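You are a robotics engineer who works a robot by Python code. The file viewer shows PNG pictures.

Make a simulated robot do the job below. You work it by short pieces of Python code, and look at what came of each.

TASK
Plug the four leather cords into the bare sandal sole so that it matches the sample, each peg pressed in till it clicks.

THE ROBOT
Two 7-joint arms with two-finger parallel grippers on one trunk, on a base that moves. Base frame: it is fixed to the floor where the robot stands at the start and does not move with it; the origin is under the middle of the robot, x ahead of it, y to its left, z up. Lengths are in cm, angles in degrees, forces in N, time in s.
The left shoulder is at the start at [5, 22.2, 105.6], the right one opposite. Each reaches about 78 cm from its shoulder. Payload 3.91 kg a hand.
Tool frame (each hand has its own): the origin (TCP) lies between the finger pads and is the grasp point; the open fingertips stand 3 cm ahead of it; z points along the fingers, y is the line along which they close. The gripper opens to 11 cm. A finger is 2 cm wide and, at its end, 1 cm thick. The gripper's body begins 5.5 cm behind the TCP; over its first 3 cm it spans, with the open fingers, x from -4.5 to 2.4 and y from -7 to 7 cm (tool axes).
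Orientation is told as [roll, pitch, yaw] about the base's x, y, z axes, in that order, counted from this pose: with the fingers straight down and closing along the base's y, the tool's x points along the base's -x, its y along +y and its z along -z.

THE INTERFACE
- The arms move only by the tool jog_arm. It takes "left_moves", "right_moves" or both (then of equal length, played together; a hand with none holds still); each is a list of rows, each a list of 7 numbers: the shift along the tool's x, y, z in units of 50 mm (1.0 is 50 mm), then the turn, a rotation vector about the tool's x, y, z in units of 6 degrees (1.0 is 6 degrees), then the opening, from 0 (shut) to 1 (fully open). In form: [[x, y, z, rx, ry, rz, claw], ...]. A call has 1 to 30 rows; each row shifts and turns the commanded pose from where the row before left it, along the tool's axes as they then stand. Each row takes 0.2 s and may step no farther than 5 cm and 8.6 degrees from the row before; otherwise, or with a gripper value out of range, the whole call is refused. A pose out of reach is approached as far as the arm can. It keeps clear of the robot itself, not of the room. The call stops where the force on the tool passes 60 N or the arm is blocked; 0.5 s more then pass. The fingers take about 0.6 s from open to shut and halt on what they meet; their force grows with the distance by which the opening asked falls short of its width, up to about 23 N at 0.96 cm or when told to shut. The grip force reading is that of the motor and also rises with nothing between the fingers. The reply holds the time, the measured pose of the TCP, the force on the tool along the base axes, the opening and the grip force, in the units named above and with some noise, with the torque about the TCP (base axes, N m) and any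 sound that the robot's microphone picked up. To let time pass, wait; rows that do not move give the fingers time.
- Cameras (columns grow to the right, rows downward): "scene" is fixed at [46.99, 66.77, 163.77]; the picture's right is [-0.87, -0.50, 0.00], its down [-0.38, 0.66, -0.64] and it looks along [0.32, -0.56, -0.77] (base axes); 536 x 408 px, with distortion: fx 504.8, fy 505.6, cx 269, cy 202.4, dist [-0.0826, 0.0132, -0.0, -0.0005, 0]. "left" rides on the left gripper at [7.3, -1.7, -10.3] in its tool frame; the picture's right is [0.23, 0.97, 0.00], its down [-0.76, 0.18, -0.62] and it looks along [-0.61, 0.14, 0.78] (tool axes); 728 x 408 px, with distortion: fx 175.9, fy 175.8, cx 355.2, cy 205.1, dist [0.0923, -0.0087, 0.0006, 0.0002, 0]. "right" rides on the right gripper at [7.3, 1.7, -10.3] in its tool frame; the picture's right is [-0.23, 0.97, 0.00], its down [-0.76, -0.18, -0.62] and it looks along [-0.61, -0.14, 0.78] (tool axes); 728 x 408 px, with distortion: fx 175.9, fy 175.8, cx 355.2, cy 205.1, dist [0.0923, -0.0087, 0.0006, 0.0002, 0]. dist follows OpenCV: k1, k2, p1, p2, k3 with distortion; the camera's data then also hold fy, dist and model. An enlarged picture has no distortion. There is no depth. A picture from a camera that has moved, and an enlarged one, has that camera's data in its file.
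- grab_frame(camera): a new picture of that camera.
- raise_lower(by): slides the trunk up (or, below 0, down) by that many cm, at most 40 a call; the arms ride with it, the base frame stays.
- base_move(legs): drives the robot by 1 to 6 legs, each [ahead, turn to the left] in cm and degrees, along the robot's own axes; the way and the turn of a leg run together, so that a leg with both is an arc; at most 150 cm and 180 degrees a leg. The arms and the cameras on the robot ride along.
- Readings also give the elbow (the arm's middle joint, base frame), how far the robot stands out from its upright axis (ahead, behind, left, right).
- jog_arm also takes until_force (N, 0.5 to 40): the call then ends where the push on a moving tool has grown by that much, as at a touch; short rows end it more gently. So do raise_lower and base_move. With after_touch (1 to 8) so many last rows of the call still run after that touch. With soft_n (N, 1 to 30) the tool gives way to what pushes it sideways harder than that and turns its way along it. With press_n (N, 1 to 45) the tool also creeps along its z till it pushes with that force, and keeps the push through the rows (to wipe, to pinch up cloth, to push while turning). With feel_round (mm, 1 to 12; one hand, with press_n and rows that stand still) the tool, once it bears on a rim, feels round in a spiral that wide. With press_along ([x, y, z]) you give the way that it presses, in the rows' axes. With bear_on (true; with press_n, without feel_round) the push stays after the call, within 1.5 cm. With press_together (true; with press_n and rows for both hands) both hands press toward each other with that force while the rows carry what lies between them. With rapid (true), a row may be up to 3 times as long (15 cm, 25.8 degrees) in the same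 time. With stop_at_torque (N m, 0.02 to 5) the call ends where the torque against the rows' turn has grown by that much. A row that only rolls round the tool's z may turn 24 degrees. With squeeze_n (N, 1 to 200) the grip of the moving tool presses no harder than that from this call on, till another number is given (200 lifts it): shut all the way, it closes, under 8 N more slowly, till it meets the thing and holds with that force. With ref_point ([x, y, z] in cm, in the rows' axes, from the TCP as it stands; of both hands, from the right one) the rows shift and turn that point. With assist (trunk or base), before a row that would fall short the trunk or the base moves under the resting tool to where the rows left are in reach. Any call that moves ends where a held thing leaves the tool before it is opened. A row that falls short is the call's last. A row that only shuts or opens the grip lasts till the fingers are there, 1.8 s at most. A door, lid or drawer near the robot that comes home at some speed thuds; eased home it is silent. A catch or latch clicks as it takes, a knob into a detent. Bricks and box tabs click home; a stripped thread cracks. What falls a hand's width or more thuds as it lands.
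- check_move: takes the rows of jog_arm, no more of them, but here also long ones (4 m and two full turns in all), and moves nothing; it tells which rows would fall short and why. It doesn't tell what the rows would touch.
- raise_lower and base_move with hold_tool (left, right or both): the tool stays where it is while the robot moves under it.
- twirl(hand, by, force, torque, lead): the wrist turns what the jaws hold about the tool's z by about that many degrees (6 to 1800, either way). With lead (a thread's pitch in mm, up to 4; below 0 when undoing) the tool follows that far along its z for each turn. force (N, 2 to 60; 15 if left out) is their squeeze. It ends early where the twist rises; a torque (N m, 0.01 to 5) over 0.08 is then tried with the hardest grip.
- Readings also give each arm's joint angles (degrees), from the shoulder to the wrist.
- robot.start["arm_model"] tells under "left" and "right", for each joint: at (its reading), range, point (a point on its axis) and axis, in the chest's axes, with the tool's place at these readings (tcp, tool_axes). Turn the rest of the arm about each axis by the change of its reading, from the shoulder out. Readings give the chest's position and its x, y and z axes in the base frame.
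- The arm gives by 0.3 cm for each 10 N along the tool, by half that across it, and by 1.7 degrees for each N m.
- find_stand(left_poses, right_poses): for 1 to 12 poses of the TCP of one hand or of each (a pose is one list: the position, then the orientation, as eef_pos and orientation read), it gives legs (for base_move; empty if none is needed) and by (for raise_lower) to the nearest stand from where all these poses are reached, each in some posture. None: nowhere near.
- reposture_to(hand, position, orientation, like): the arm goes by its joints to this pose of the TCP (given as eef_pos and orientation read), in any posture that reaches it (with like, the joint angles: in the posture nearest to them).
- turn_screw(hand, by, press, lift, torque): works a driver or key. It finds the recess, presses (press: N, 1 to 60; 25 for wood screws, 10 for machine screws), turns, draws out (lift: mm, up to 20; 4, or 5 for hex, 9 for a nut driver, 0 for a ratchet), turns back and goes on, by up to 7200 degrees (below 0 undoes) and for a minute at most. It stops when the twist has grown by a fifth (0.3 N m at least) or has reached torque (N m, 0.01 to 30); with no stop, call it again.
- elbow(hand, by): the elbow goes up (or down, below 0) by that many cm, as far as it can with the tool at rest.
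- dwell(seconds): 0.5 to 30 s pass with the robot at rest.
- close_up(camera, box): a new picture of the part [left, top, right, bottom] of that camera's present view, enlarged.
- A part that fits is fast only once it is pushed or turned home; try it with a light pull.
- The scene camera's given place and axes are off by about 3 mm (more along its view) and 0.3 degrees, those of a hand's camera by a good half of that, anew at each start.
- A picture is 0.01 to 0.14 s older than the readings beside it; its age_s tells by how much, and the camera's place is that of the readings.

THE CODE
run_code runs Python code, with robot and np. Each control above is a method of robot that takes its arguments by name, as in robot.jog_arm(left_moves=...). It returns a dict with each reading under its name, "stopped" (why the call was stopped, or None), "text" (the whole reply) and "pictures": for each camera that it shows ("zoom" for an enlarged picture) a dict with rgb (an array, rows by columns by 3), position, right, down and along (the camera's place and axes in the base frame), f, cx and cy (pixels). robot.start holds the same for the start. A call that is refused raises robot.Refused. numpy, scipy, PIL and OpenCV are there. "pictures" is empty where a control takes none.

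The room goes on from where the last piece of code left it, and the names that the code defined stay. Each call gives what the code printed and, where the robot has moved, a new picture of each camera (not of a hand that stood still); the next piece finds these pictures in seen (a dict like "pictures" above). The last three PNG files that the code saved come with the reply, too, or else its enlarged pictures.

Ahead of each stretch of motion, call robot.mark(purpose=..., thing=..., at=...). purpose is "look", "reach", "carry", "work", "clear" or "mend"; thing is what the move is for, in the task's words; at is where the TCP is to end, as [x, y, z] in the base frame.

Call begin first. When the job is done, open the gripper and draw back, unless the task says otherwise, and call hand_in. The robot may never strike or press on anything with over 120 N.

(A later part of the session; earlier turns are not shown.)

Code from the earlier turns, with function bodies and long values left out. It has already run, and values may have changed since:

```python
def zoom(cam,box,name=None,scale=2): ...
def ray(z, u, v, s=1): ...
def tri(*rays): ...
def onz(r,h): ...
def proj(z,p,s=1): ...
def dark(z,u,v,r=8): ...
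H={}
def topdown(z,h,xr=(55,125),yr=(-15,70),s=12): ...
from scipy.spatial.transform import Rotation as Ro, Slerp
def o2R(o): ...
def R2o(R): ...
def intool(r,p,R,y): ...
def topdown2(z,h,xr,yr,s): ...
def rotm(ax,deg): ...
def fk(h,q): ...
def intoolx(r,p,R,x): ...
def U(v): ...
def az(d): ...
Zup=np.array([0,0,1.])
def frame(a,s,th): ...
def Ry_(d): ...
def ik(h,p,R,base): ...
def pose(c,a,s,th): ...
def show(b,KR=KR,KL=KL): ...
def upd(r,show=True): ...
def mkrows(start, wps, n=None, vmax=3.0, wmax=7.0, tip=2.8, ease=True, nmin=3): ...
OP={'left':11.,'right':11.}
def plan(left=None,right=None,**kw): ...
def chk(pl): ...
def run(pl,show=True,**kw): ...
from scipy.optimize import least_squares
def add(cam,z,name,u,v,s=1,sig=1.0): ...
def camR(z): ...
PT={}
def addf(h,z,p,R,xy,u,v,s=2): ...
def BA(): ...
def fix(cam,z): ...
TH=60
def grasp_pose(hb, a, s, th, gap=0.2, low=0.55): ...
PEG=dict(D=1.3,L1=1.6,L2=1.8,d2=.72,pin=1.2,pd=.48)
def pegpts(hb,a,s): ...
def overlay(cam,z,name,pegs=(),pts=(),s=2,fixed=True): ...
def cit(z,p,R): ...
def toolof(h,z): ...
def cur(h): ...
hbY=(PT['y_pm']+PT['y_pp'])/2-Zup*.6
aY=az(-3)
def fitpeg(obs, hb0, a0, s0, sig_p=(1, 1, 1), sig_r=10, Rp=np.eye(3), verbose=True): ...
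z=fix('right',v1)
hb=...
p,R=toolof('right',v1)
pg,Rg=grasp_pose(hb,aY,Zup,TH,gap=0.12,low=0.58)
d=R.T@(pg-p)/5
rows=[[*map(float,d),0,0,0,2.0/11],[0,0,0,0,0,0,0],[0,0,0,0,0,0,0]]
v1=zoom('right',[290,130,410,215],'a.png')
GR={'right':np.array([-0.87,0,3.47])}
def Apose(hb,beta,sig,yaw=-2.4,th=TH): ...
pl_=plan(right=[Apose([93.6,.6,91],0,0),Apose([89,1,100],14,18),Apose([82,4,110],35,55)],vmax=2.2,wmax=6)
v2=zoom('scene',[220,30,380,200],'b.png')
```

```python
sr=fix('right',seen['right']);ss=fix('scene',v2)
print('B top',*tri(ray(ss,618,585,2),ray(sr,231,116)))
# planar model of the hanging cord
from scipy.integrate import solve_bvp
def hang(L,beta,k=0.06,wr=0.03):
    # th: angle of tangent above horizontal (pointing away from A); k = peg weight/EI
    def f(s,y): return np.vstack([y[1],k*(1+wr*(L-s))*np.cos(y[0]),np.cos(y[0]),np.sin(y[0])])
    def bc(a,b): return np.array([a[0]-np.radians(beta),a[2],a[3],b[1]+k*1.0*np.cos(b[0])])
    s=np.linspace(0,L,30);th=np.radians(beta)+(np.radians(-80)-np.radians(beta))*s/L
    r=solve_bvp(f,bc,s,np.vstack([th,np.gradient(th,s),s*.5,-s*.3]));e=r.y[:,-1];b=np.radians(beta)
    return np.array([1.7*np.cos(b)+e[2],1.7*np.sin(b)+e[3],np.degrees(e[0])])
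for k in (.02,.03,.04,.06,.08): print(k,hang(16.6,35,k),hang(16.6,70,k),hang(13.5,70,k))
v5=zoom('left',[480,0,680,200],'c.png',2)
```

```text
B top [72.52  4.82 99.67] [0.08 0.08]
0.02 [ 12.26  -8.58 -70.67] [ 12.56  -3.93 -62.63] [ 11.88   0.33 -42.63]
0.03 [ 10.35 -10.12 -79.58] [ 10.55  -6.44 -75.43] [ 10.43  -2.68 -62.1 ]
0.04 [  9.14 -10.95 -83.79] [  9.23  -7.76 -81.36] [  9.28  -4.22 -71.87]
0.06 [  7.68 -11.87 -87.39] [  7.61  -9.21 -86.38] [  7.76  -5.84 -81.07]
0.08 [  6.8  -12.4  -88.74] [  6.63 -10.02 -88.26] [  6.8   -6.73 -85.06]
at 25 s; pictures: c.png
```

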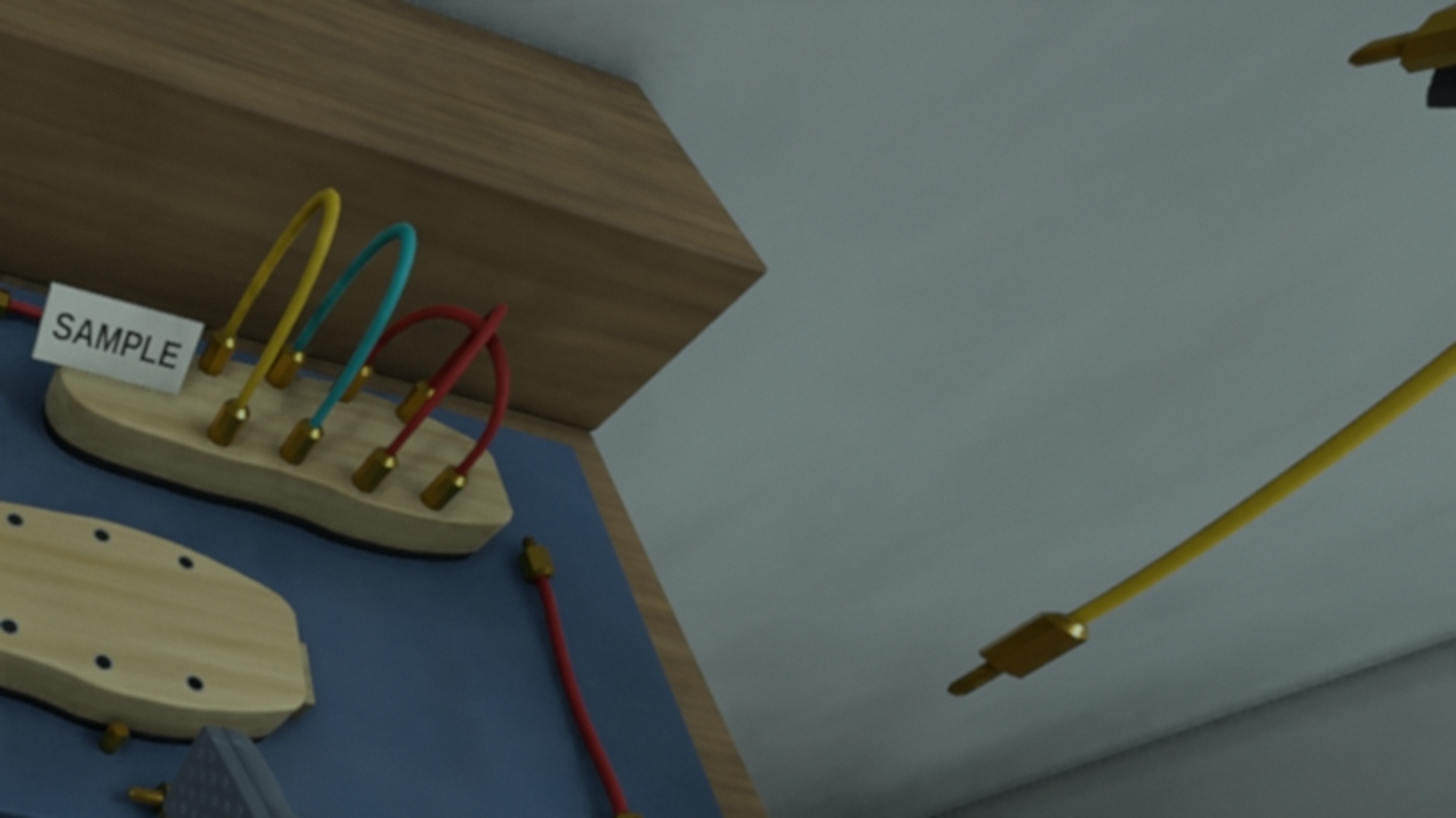

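```python
THL=65
def lgrasp(hb,a,phi,th=THL,gap=0.22,past=0.35):
    a=U(a);s=az(phi);s=U(s-(s@a)*a);R=frame(a,s,th)
    c=hb-a*gap-s*past
    return c-R@[-1,0,2.95],R
aB=U([-0.19,0,-.98]);pb,Rb=lgrasp(np.array([70.9,38,94.2]),aB,177)
A2=Apose([81,37.5,103],70,90)
pl_=plan(right=[Apose([81.5,20,108],52,78),A2],left=[(pb-4.5*Rb[:,2],Rb,4)],vmax=2.0,wmax=5);chk(pl_)
robot.mark(purpose='carry',thing='yellow leather cord',at=A2[0].tolist())
run(pl_)
def box(cam,p,w):
    z=robot.grab_frame(camera=cam)['pictures'][cam];u,v=proj(z,p);Hh,Ww=z['rgb'].shape[:2];h=w*Hh/Ww
    u=np.clip(u,w/2,Ww-w/2);v=np.clip(v,h/2,Hh-h/2)
    return [int(u-w/2),int(v-h/2),int(u+w/2),int(v+h/2)]
def look(cam,p,w,name=None,s=2):
    z=robot.close_up(camera=cam,box=box(cam,p,w))['pictures']['zoom']
    if name: overlay(cam,z,name,s=s)
    return z
```

```text
20 rows: every row is in reach
stopped: None t 29.7
  > left joints allow a turn about the tool's z of: [150.0, -130.0]
  > right joints allow a turn about the tool's z of: [320.0, -140.0]
  left [65.8, 38.35, 99.46] [0.9, 53.9, 177.9] F [0.4, 0.9, -0.4] w 4.13 g 0.2 q [  61   16  -79  118   18  -79 -117] el [ 38  64 104]
  right [79.96, 35.32, 105.3] [36.4, 54.0, -61.3] F [0.6, -0.3, -1.2] w 1.11 g 22.9 q [ 112   59 -125  107  -64   10  -44] el [ 66  -7 123]
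at 30 s; pictures: scene, right, left
```

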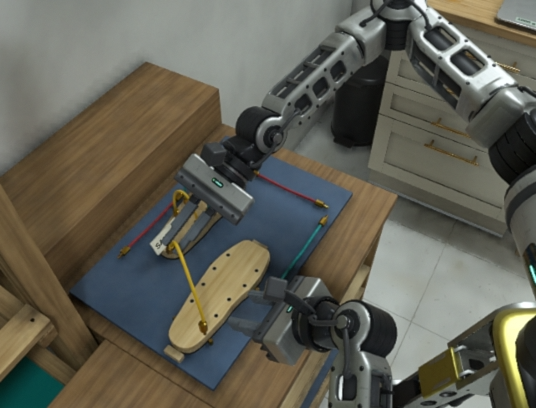

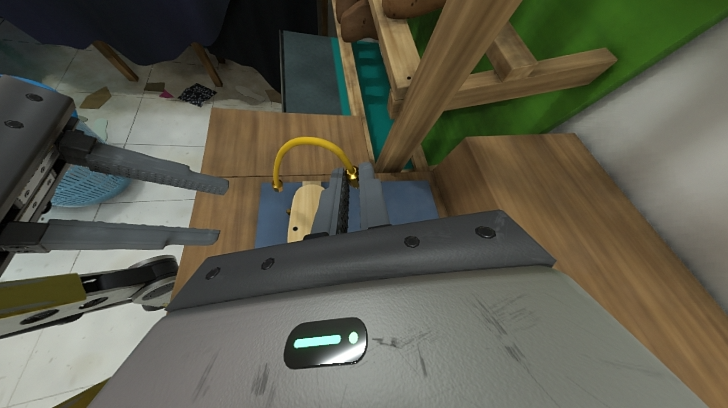

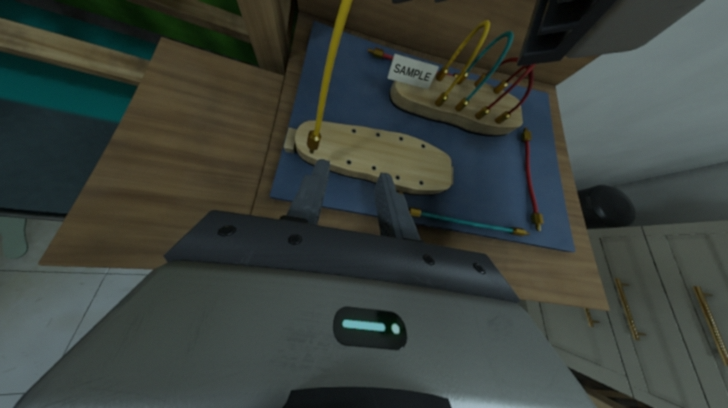

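```python
pB,e=tri(ray(fix('left',seen['left']),314,142),ray(fix('right',seen['right']),278,186),ray(fix('scene',seen['scene']),203,327));print(pB,e)
b0=look('left',pB,70)
b1=look('right',pB,70,'a.png');b2=look('scene',pB,50,'b.png');b3=look('left',pB,70,'c.png')
def cen(z):
    r=z['rgb'].astype(float);m=(r[...,2]<.25*r[...,0])&(r[...,0]>50);yy,xx=np.nonzero(m);return xx.mean(),yy.mean()
print(cen(b0),cen(b3))
```

```text
[72.71 42.37 94.57] [0.03 0.07 0.09]
(np.float64(396.5303340972138), np.float64(137.36219997587745)) (np.float64(397.64116786541507), np.float64(135.76319639156407))
at 31 s; pictures: a.png, b.png, c.png
```

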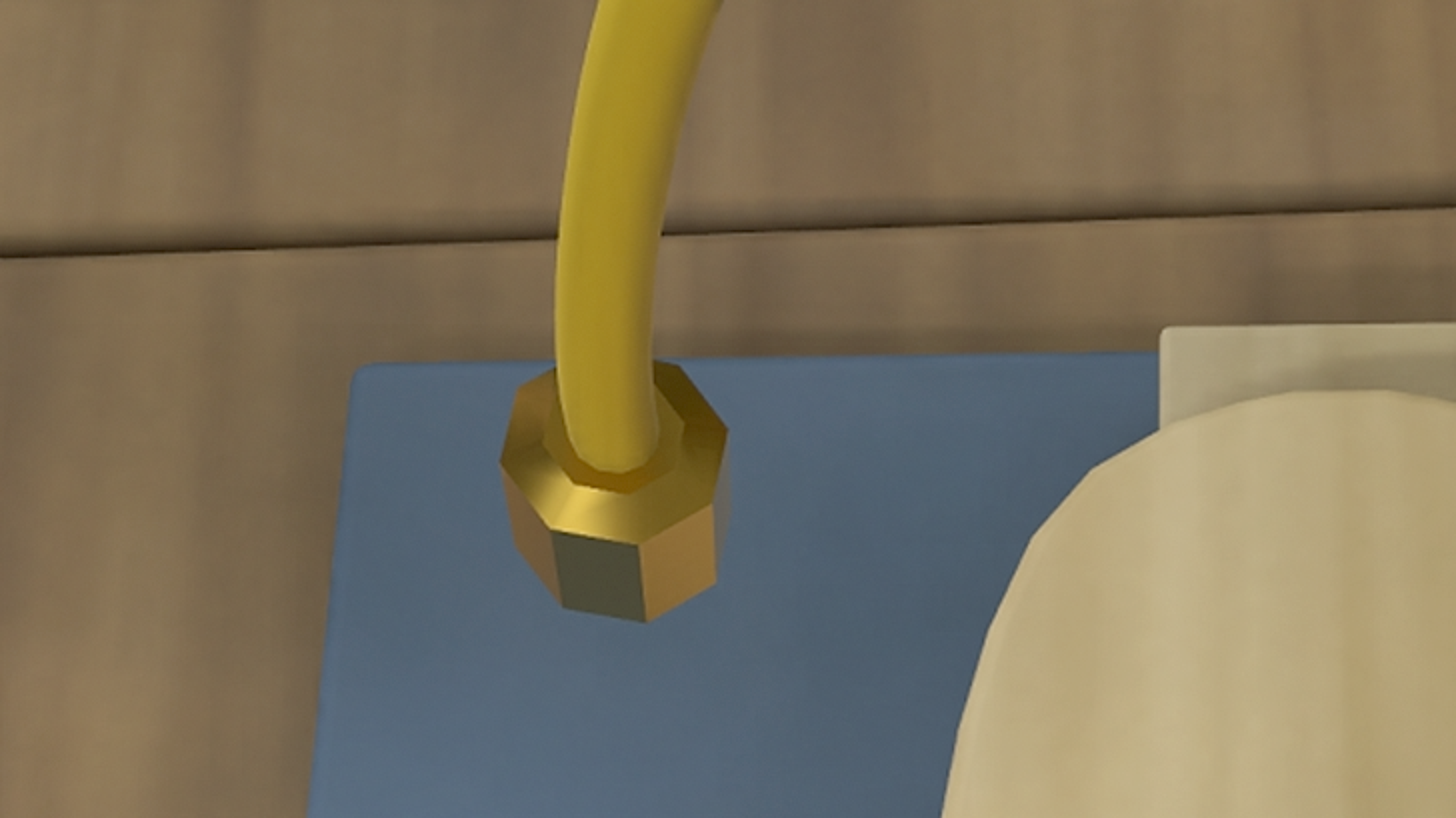

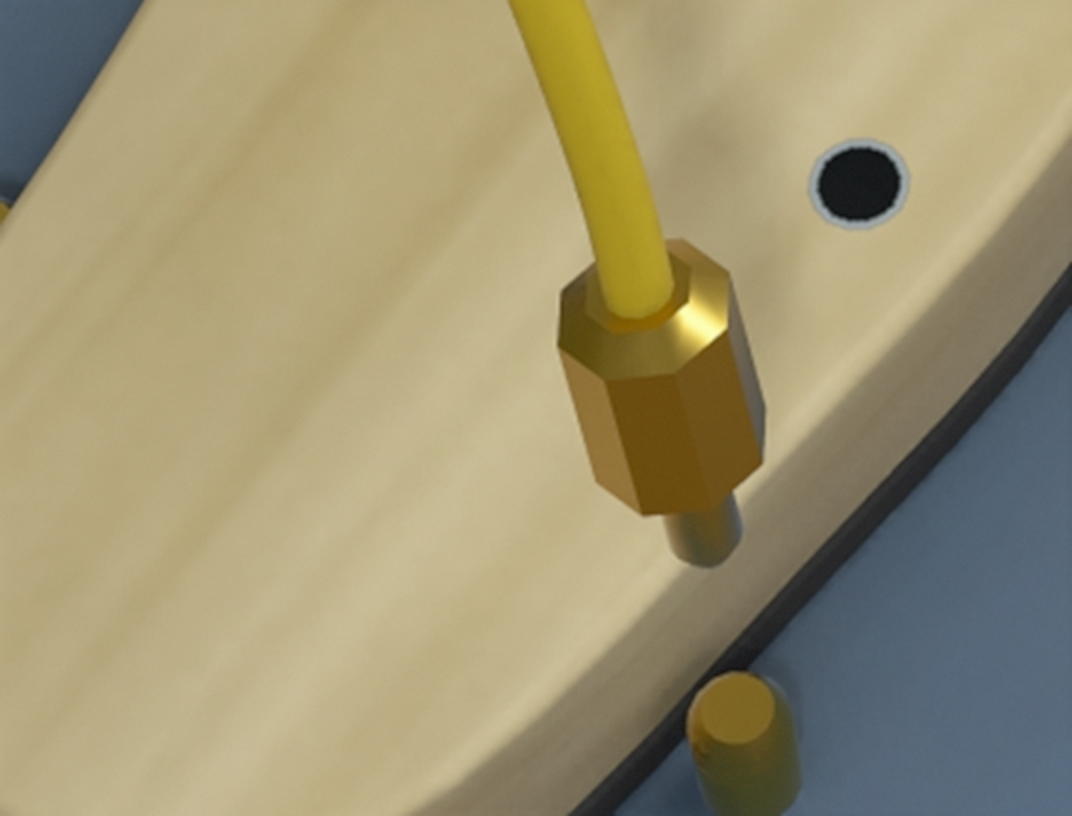

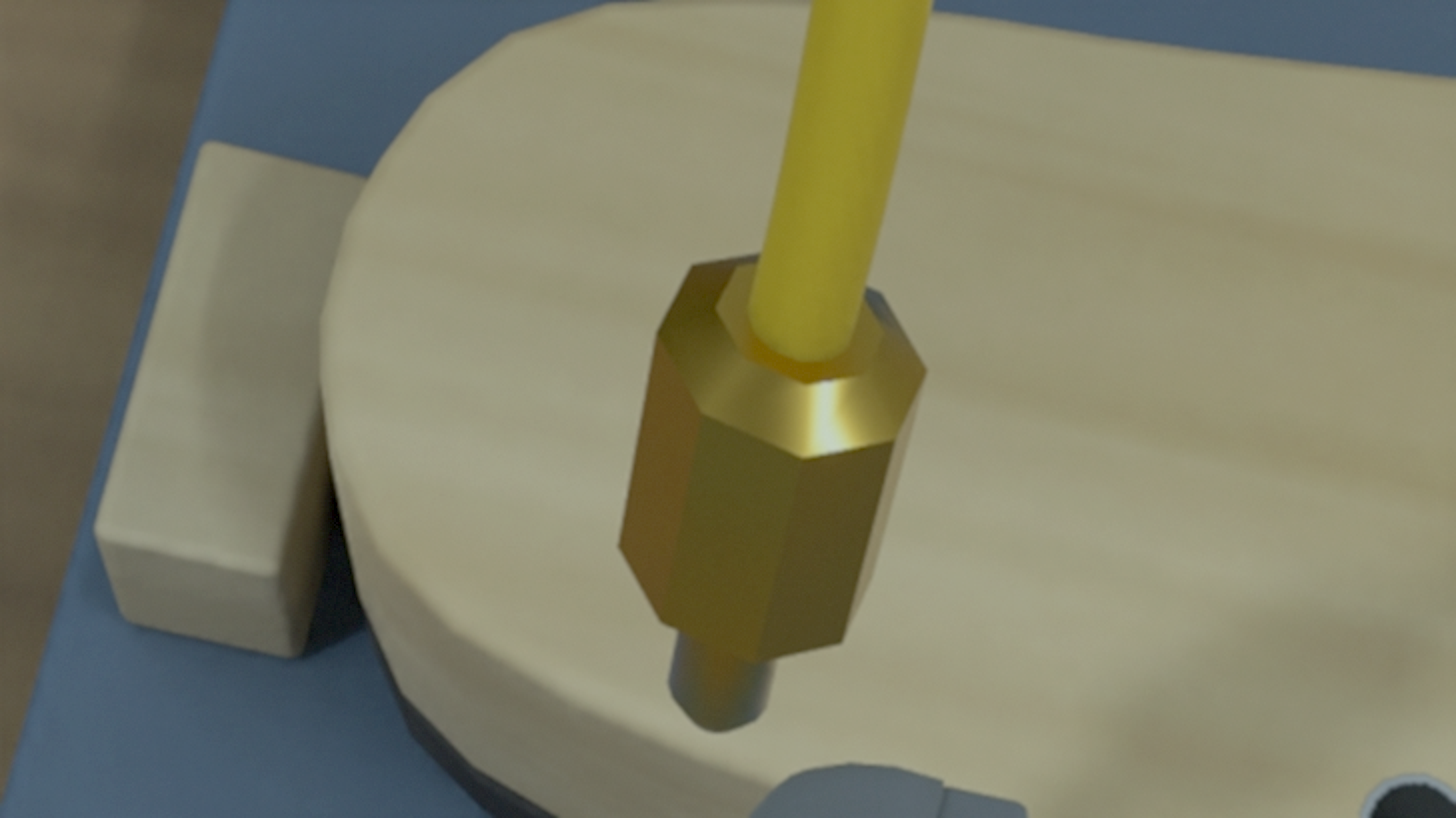

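```python
def fit2(views,hb0,a0,s0,sig_p=(2,2,2),sig_r=(30,30,30),Rp=np.eye(3),so=0.1):
    # views: list of (fixed picture,{(ring,i):(u,v)}); the first is the reference, the others may be shifted a little
    a0=U(a0);s0=U(s0-np.dot(s0,a0)*a0);hb0=np.array(hb0,float)
    def un(x):
        M=Ro.from_rotvec(np.radians(Rp@x[3:6])).as_matrix();return hb0+Rp@x[:3],M@a0,M@s0
    def f(x):
        hb,a,s=un(x);rs=pegpts(hb,a,s);r=[]
        for k,(z,ob) in enumerate(views):
            off=x[3+3*k:6+3*k] if k else 0
            for key,uv in ob.items():
                p=hb+a*PEG['pin'] if key=='tip' else hb-a*PEG['L2'] if key=='top' else rs[key[0]][key[1]]
                r+=list((proj(z,p+off,2)-uv)/(6 if isinstance(key,str) else 3))
        return np.r_[r,x[:3]/sig_p,x[3:6]/sig_r,x[6:]/so]
    n=3+3*len(views);s=least_squares(f,np.zeros(n))
    hb,a,sv=un(s.x)
    print('fit rms px',round(float(np.sqrt(np.mean(s.fun[:-n]**2))*3),1),'max',round(float(np.abs(s.fun[:-n]).max()*3),1),'offs',s.x[6:],'| hb',hb,'a',a,'s az',round(np.degrees(np.arctan2(sv[1],sv[0]))))
    return hb,a,sv
hb,a,s=fit2([(fix('left',b3),{(4,0):(703,412),(4,7):(802,457),(4,1):(658,333),(4,6):(891,442),(4,5):(927,371),(4,2):(692,266),(3,0):(660,622),(3,7):(757,661),(3,6):(842,642),(3,1):(619,546)}),
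 (fix('scene',b2),{(4,2):(607,380),(4,1):(675,373),(4,0):(727,328),(4,7):(729,272),(4,3):(558,345),(3,2):(644,515),(3,1):(712,507),(3,0):(763,461),(3,3):(596,481)}),
 (fix('right',b1),{(4,6):(551,530),(4,5):(638,544),(4,4):(713,502),(4,7):(500,461),(4,3):(728,429),(3,6):(563,607),(3,5):(647,622),(3,4):(717,582)})],pB-Zup,-Zup,az(165))
b4=look('left',pB,70);overlay('left',b4,'a.png',[(hb,a,s)],s=1)
b5=look('right',[81,37.5,104],70);p,R=toolof('right',b5)
A_T=np.array([-np.sin(np.radians(TH)),0,np.cos(np.radians(TH))]);S_T=np.array([-np.cos(np.radians(TH)),0,-np.sin(np.radians(TH))])
pgA=(p+R@GR['right'],R@A_T,R@S_T)
overlay('right',b5,'b.png',[pgA]);b6=look('scene',[81,37.5,104],50);overlay('scene',b6,'c.png',[pgA])
```

```text
fit rms px 17.8 max 43.1 offs [-0.2  -0.37  0.01 -0.24 -0.17  0.11] | hb [72.31 42.18 93.84] a [-0.26  0.16 -0.95] s az 179
at 31 s; pictures: a.png, b.png, c.png
```

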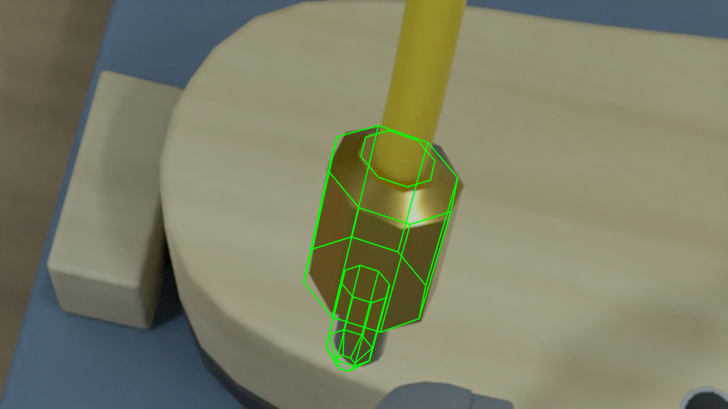

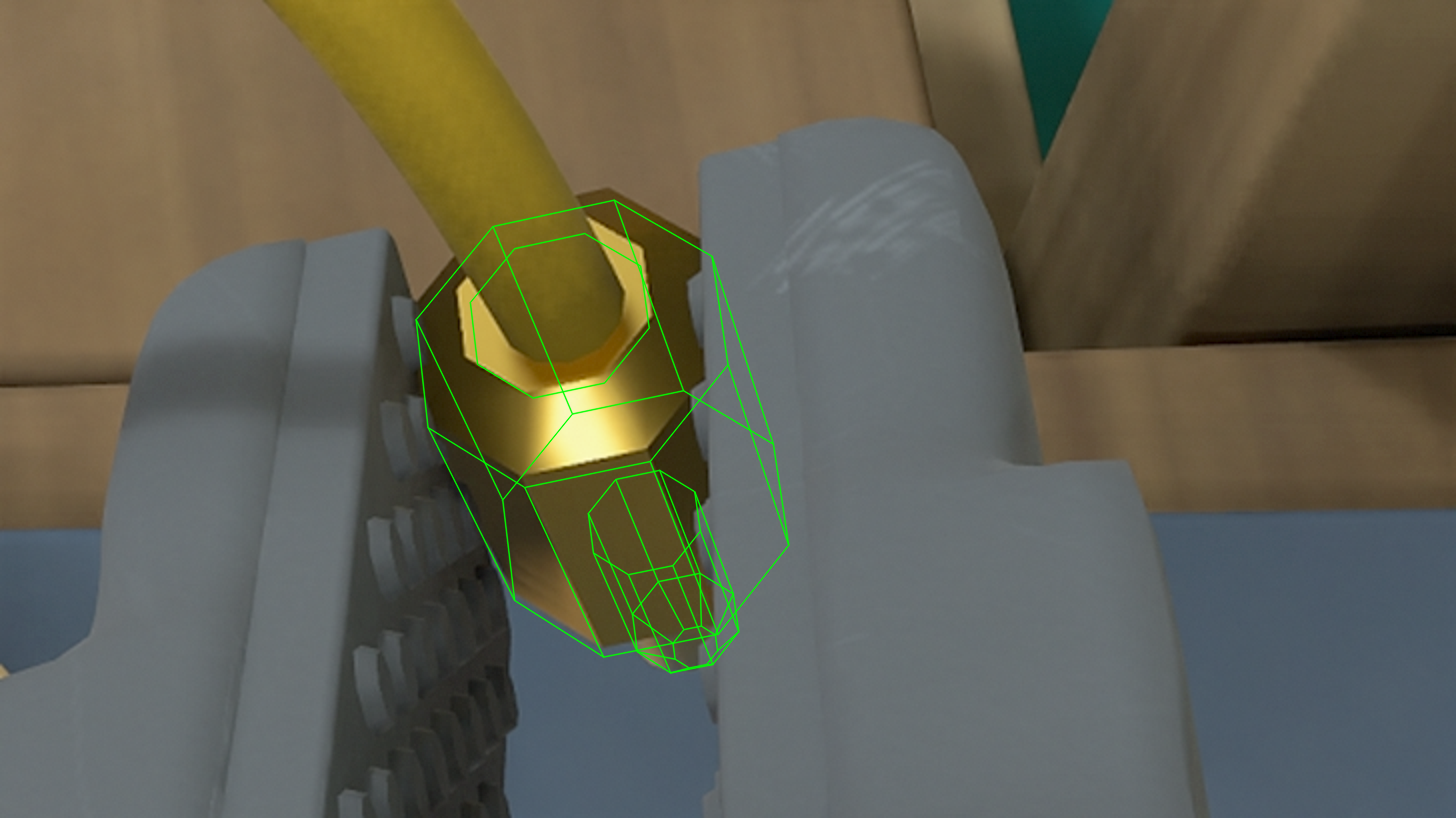

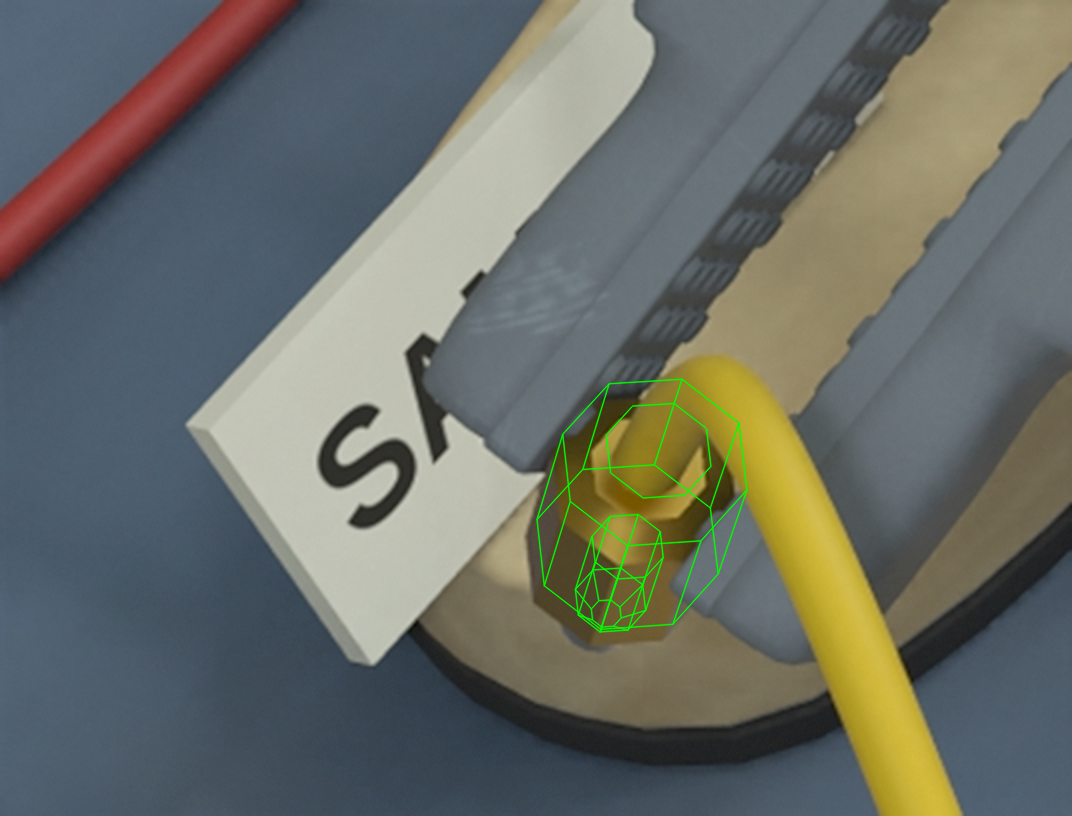

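```python
import itertools,io,contextlib
def fit3(views,*a,**k):
    best=None
    for sh in itertools.product((0,-1,1),repeat=len(views)-1):
        vs=[views[0]]+[(z,{(key if isinstance(key,str) else (key[0],(key[1]+d)%8)):uv for key,uv in ob.items()}) for (z,ob),d in zip(views[1:],sh)]
        b=io.StringIO()
        with contextlib.redirect_stdout(b): r=fit2(vs,*a,**k)
        c=float(b.getvalue().split()[3])
        if best is None or c<best[0]: best=(c,r,b.getvalue(),sh)
    print(best[3],best[2].strip());return best[1]
hb,a,s=fit3([(fix('left',b3),{(4,0):(703,412),(4,7):(802,457),(4,1):(658,333),(4,6):(891,442),(4,5):(927,371),(4,2):(692,266),(3,0):(660,622),(3,7):(757,661),(3,6):(842,642),(3,1):(619,546)}),
 (fix('scene',b2),{(4,2):(607,380),(4,1):(675,373),(4,0):(727,328),(4,7):(729,272),(4,3):(558,345),(3,2):(644,515),(3,1):(712,507),(3,0):(763,461),(3,3):(596,481)}),
 (fix('right',b1),{(4,6):(551,530),(4,5):(638,544),(4,4):(713,502),(4,7):(500,461),(4,3):(728,429),(3,6):(563,607),(3,5):(647,622),(3,4):(717,582)})],pB-Zup,-Zup,az(165))
overlay('left',b4,'a.png',[(hb,a,s)],s=1)
```

```text
(-1, 0) fit rms px 1.2 max 4.2 offs [ 0.01 -0.13  0.04 -0.06 -0.13 -0.02] | hb [72.27 42.09 94.  ] a [-0.19  0.13 -0.97] s az 169
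at 31 s; pictures: a.png
```

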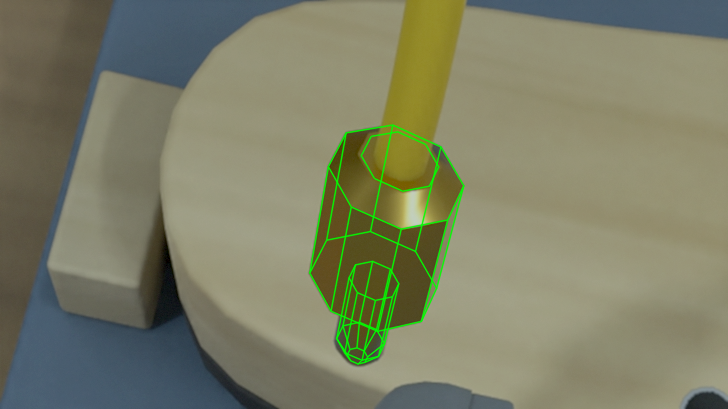

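```python
def lgrasp2(hb,a,s,th=THL,gap=0.28,past=0.35):
    a=U(a);s=U(s-(s@a)*a);R=frame(a,s,th);c=hb-a*gap-s*past
    return c-R@[-1,0,2.95],R
pb,Rb=lgrasp2(hb,a,s);GR['left']=Rb.T@(hb-pb);print(GR['left'])
CLOSE=[[0,0,0,0,0,0,0],[0,0,0,0,0,0,0]]
rows=mkrows((*toolof('left',b3),OP['left']),[(pb-3*Rb[:,2],Rb,3.4),(pb,Rb,2.8)],vmax=1.3,wmax=4)
pl_={'left_moves':rows+[[0,0,0,0,0,0,2.0/11]]+CLOSE};chk(pl_)
robot.mark(purpose='reach',thing='free peg of the yellow cord',at=pb.tolist())
run(pl_)
def inhand(h,z=None):
    p,R=toolof(h,z) if z else cur(h);t=np.radians(GT[h])
    return p+R@GR[h],R@[-np.sin(t),0,np.cos(t)],R@[-np.cos(t),0,-np.sin(t)]
GT={'left':THL,'right':TH}
c1=look('left',hb+Zup,70);overlay('left',c1,'a.png',[inhand('left',c1)])
c2=look('scene',hb+Zup,50);overlay('scene',c2,'b.png',[inhand('left',c1)])
```

```text
[-1.4   0.    2.75]
11 rows: every row is in reach
stopped: None t 33.8
  > left joints allow a turn about the tool's z of: [130.0, -160.0]
  left [71.07, 41.73, 96.81] [-8.4, 52.4, 160.7] F [-0.8, -0.2, 0.2] w 1.1 g 22.8 q [  64   20  -81  105   27  -60 -133] el [ 37  66 106]
  right [80.18, 35.33, 105.4] [36.4, 54.0, -61.3] F [1.0, 0.4, -1.0] w 1.11 g 22.7 q [ 112   59 -125  107  -64   10  -44] el [ 66  -7 123]
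at 34 s; pictures: scene, left, a.png, b.png
```

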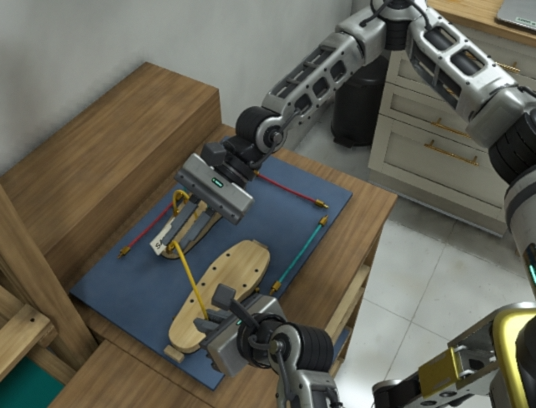

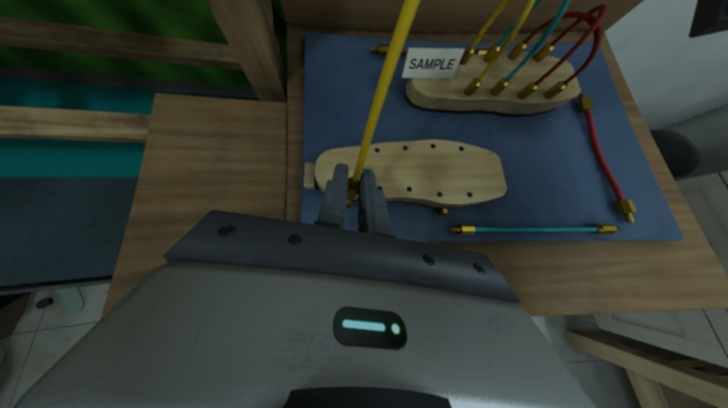

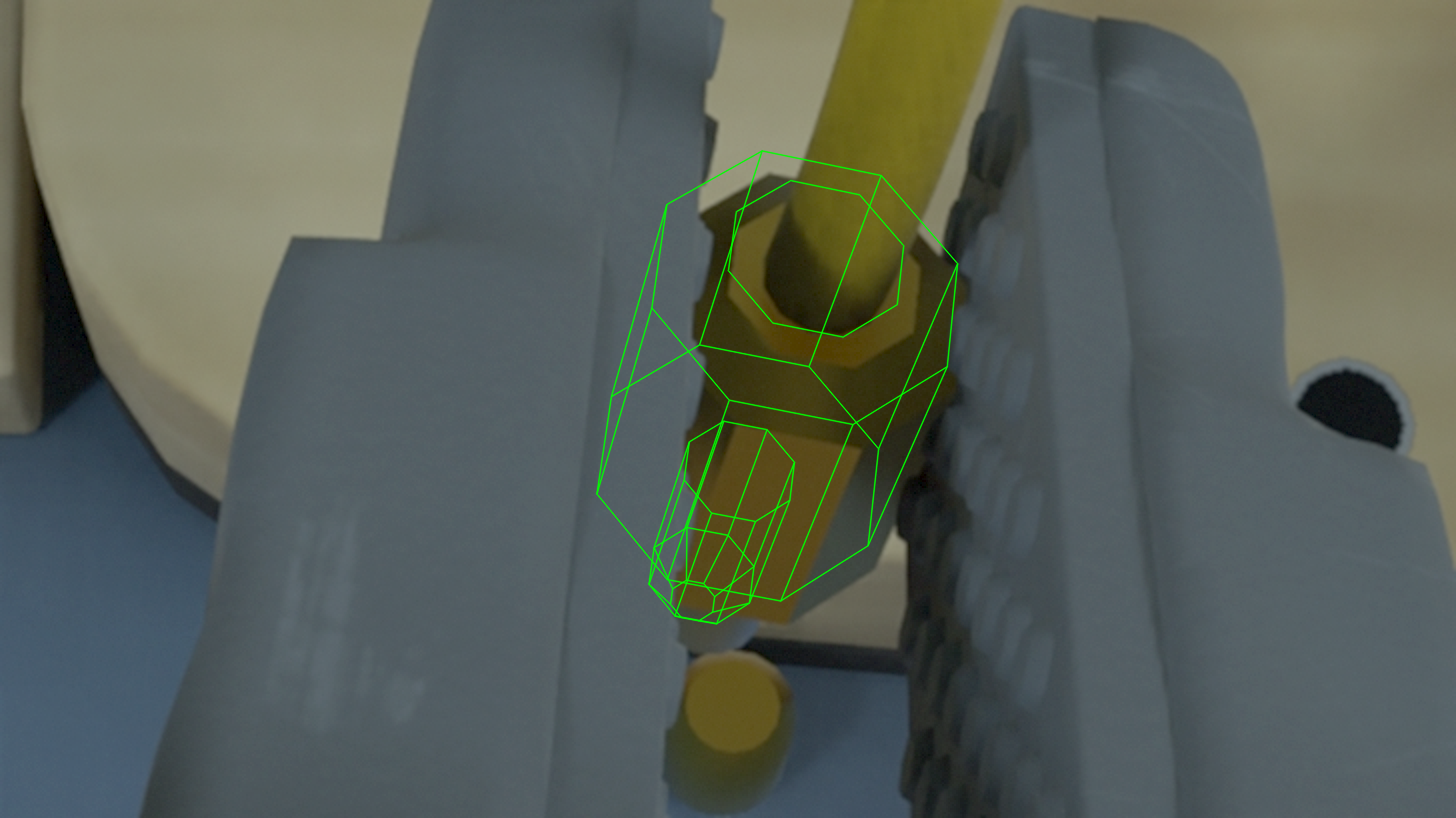

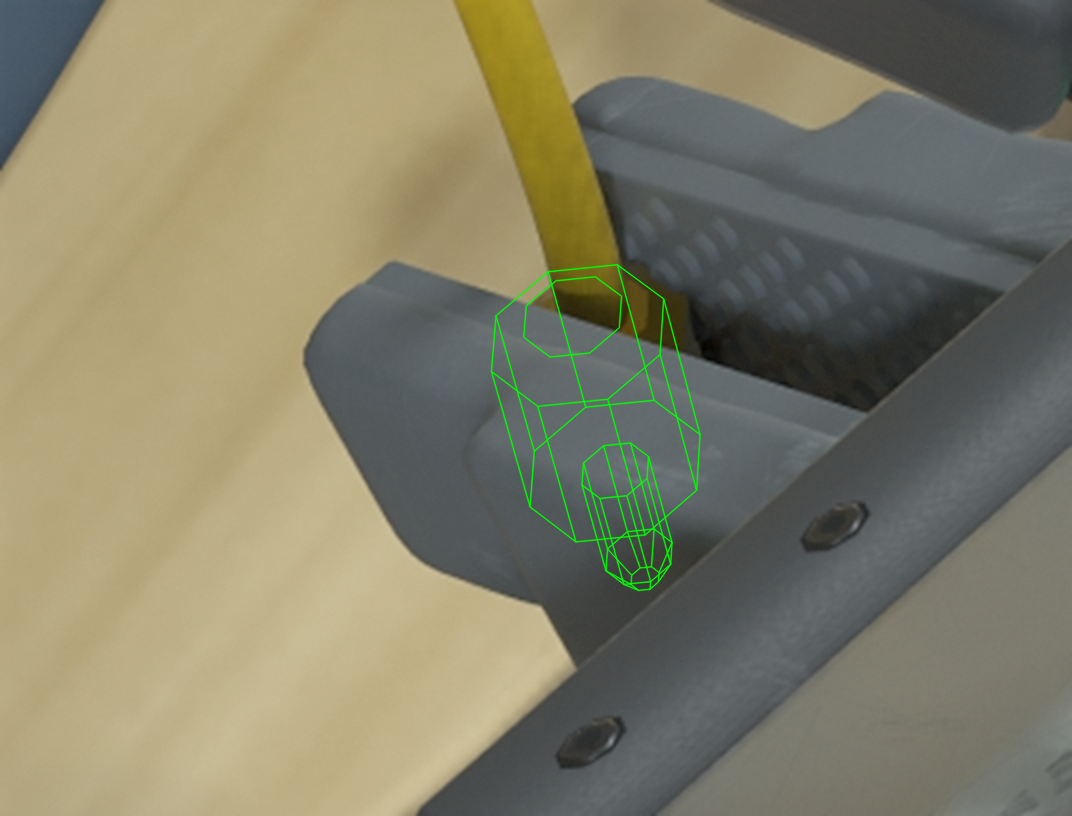

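```python
def over(h,hole,phi,hgt,op=0):
    R=frame(-Zup,az(phi),GT[h]);return H[hole]+Zup*hgt-R@GR[h],R,op
GR['left']=np.array([-1.45,0,2.68]);GR['right']=np.array([-0.84,0,3.5])
pl_=plan(right=[over('right','F4',-93,4.5),over('right','F4',-93,1.9)],left=[over('left','N4',180,1.9)],vmax=1.5,wmax=4);chk(pl_)
robot.mark(purpose='carry',thing='yellow leather cord',at=over('right','F4',-93,1.9)[0].tolist())
run(pl_)
mid=(H['F4']+H['N4'])/2+Zup*1.5
def three(mid,ws=(150,110,70),holes=()):
    zr_=look('right',mid,ws[0]);zl_=look('left',mid,ws[1]);zs_=look('scene',mid,ws[2])
    for c,z,n in (('right',zr_,'a.png'),('left',zl_,'b.png'),('scene',zs_,'c.png')): overlay(c,z,n,pts=[H[k] for k in holes])
    return zr_,zl_,zs_
zr_,zl_,zs_=three(mid,holes=H)
```

```text
10 rows: every row is in reach
stopped: None t 36.3
  > left joints allow a turn about the tool's z of: [140.0, -100.0]
  > right joints allow a turn about the tool's z of: [310.0, -120.0]
  left [72.0, 37.71, 94.06] [0.1, 65.1, 179.9] F [-0.6, 0.2, 1.0] w 1.1 g 23.1 q [  52   10  -81  100   -5  -63 -113] el [ 37  61 100]
  right [78.9, 35.3, 93.91] [-0.2, 60.2, -93.5] F [-0.2, -0.1, -0.6] w 1.11 g 23.0 q [  77   58 -101   96  -43   18  -64] el [ 67  -5 114]
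at 36 s; pictures: scene, right, left, a.png, b.png, c.png
```

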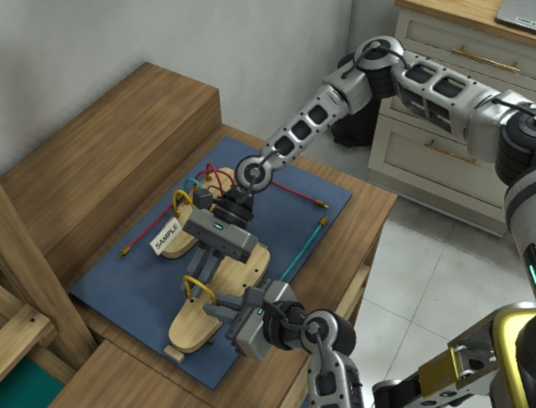

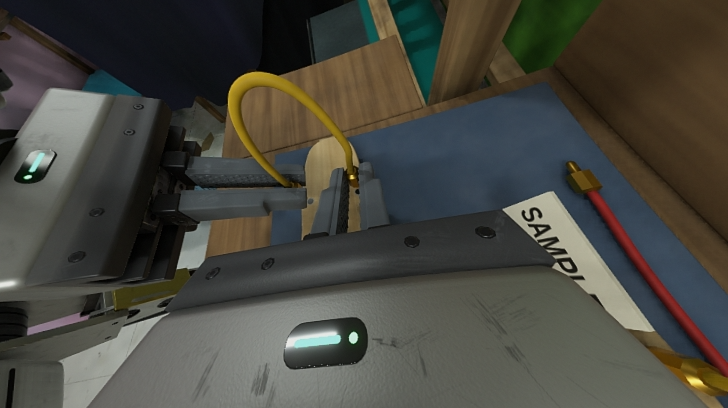

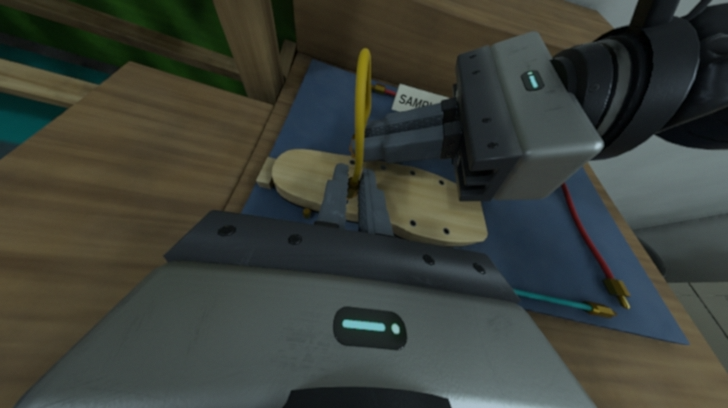

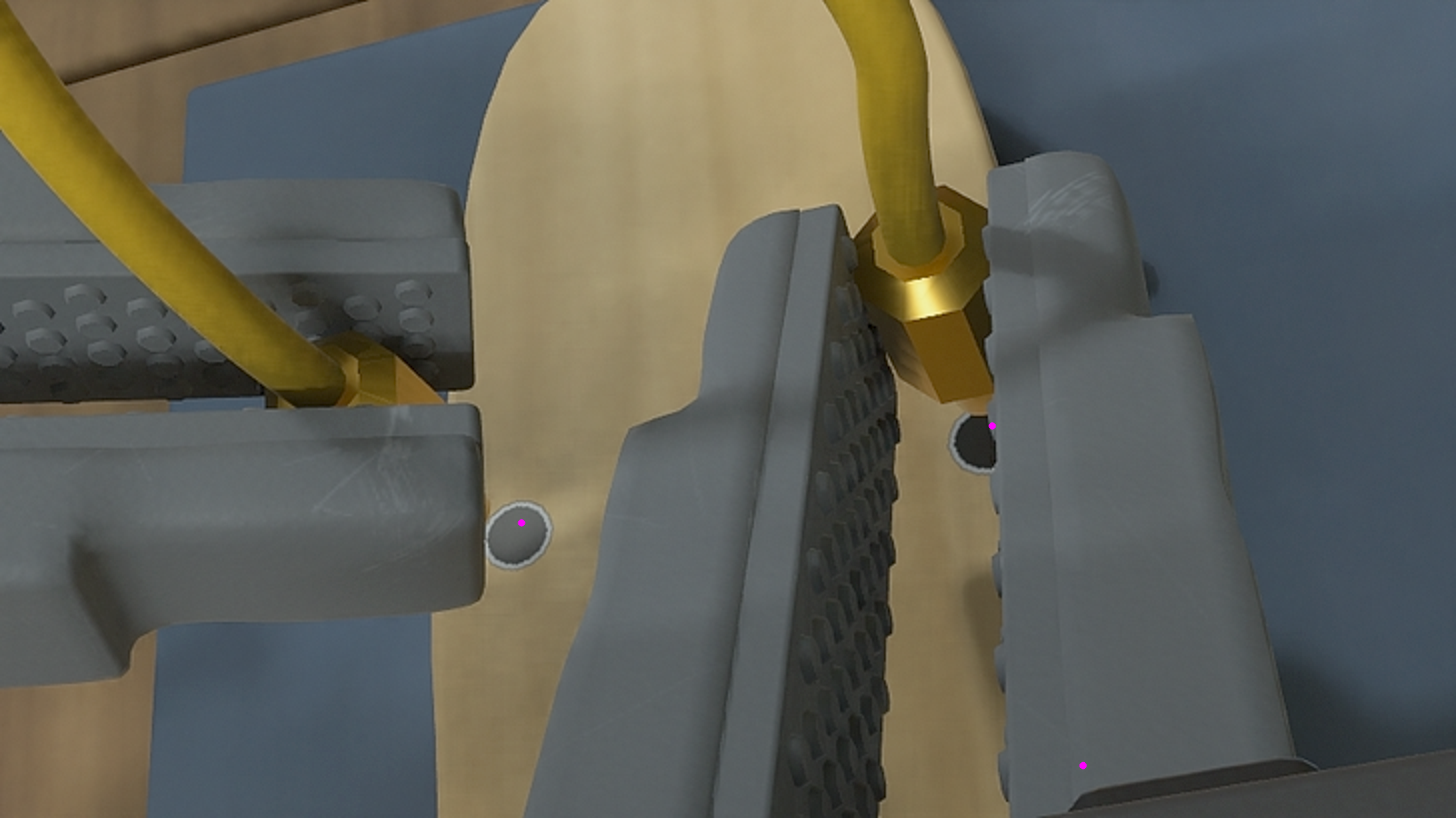

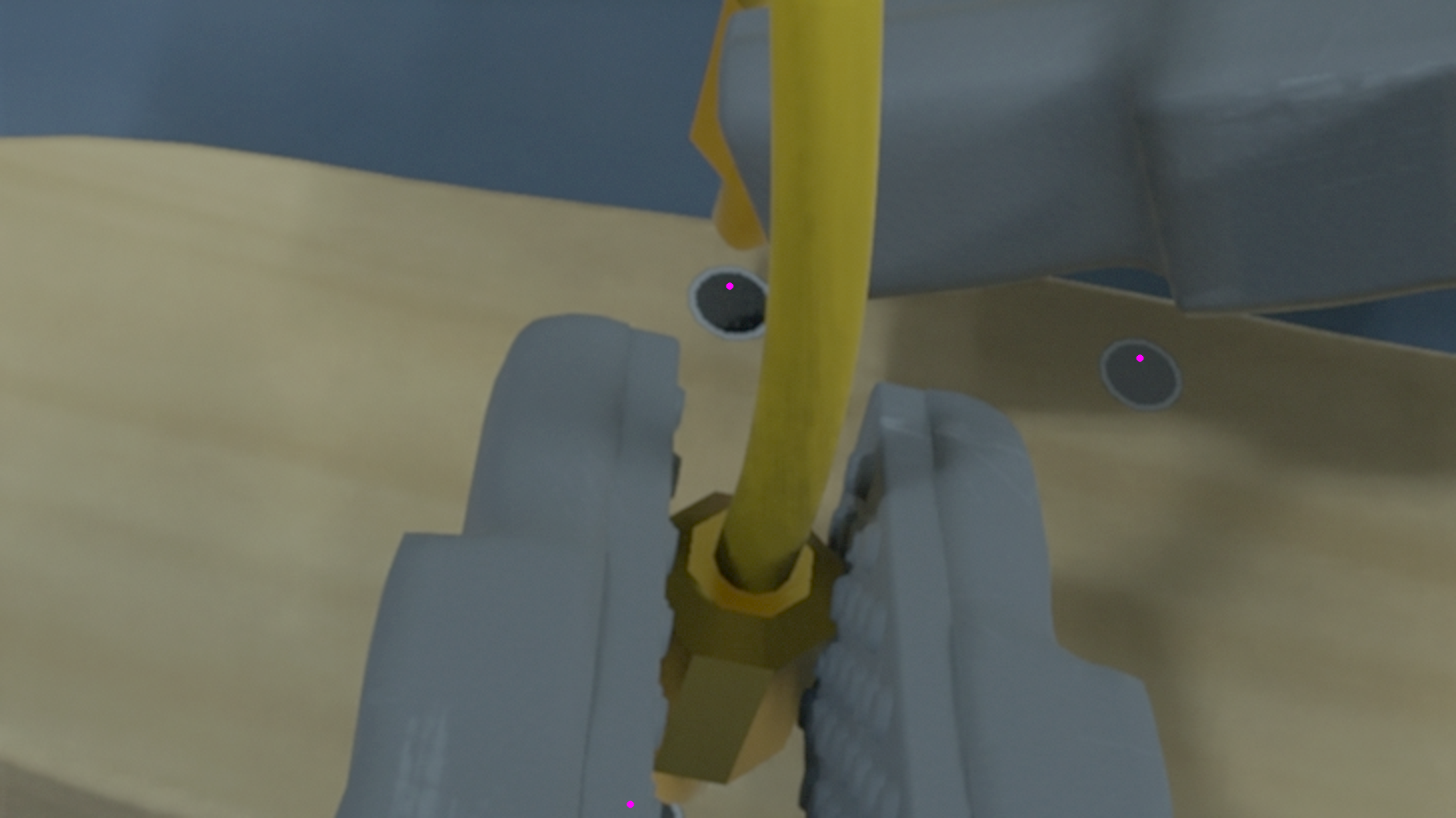

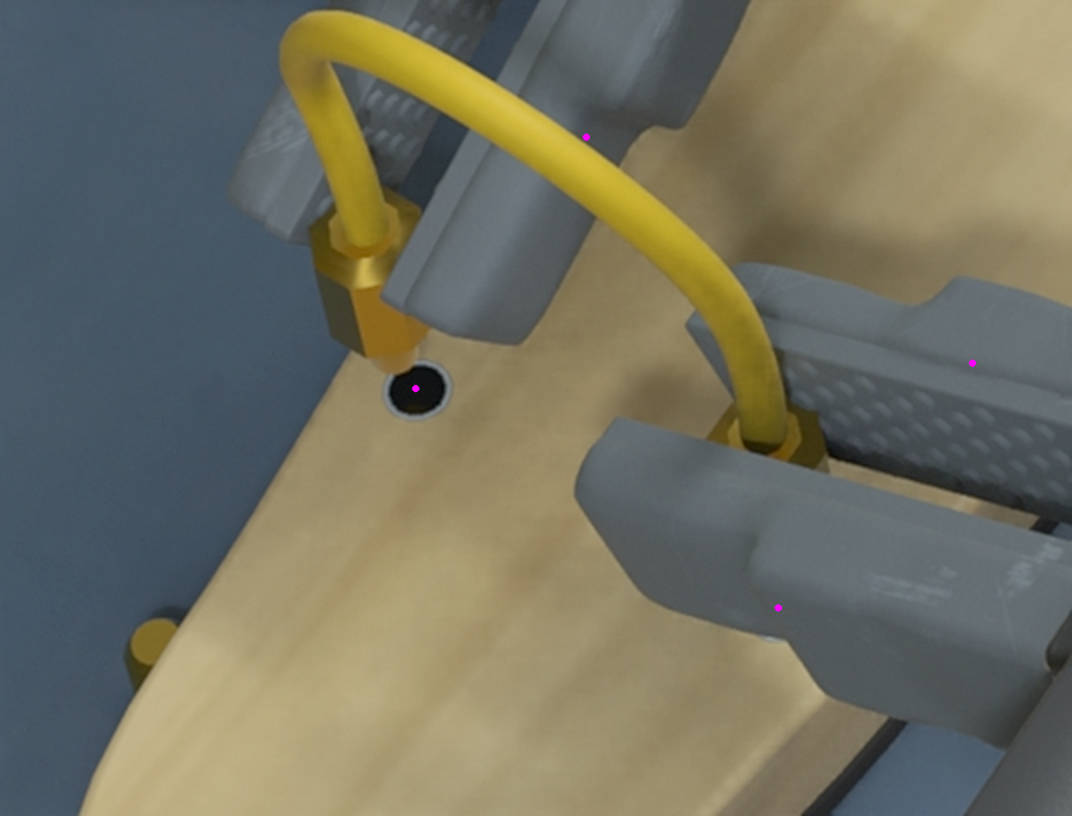

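```python
def anchor(cam,z,hs):
    # shift the camera a little so that the seen holes fall on their known places
    zf=fix(cam,z);p0=zf['position'].copy()
    def f(x):
        zf['position']=p0+x
        return np.r_[np.concatenate([(proj(zf,H[k],2)-uv)/2 for k,uv in hs.items()]),x/.12]
    s=least_squares(f,np.zeros(3));zf['position']=p0+s.x;print(cam,'shift',s.x,np.round(s.fun[:-3]*2));return zf
ar=anchor('right',zr_,{'F4':(981,441),'N4':(518,535)});al=anchor('left',zl_,{'F4':(730,303),'F3':(1140,374)});as_=anchor('scene',zs_,{'F4':(417,390)})
gA=inhand('right',zr_);gB=inhand('left',zl_);print(gA[0],gB[0])
fA=fit2([(ar,{(4,0):(903,322),(4,7):(962,309),(3,0):(941,404),(4,4):(942,185)}),
 (as_,{(4,4):(317,273),(4,3):(349,291),(4,5):(309,228),(3,4):(334,341),(3,3):(365,359),(3,2):(405,353)}),(al,{(3,3):(690,137),'tip':(738,238)})],*gA,so=.03)
fB=fit2([(al,{(4,0):(694,654),(4,7):(775,670),(3,0):(654,768),(3,7):(728,783),(3,6):(783,747),(4,3):(716,492)}),
 (ar,{'top':(318,378)}),(as_,{'top':(763,432)})],*gB,so=.03,sig_r=(3,3,3))
for f,k in ((fA,'F4'),(fB,'N4')): print(k,'tip-hole',f[0]+f[1]*PEG['pin']-H[k])
overlay('right',ar,'a.png',[fA,fB],fixed=False);overlay('left',al,'b.png',[fA,fB],fixed=False);overlay('scene',as_,'c.png',[fA,fB],fixed=False)
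```

```text
right shift [0.14 0.04 0.18] [ 2. -1. -2.  1.]
left shift [0.11 0.03 0.08] [ 0. -0. -0.  0.]
scene shift [ 0.02 -0.    0.01] [-0. -0.]
[78.97 37.66 91.55] [73.84 37.76 91.56]
fit rms px 2.2 max 6.5 offs [-0.03 -0.   -0.01 -0.01 -0.03 -0.  ] | hb [79.09 37.78 91.59] a [ 0.01 -0.   -1.  ] s az -92
fit rms px 1.5 max 4.0 offs [ 0.01  0.02  0.01  0.   -0.    0.  ] | hb [73.86 37.76 91.78] a [ 0.01 -0.   -1.  ] s az 180
F4 tip-hole [0.16 0.1  0.63]
N4 tip-hole [-0.05 -0.15  0.82]
at 36 s; pictures: a.png, b.png, c.png
```

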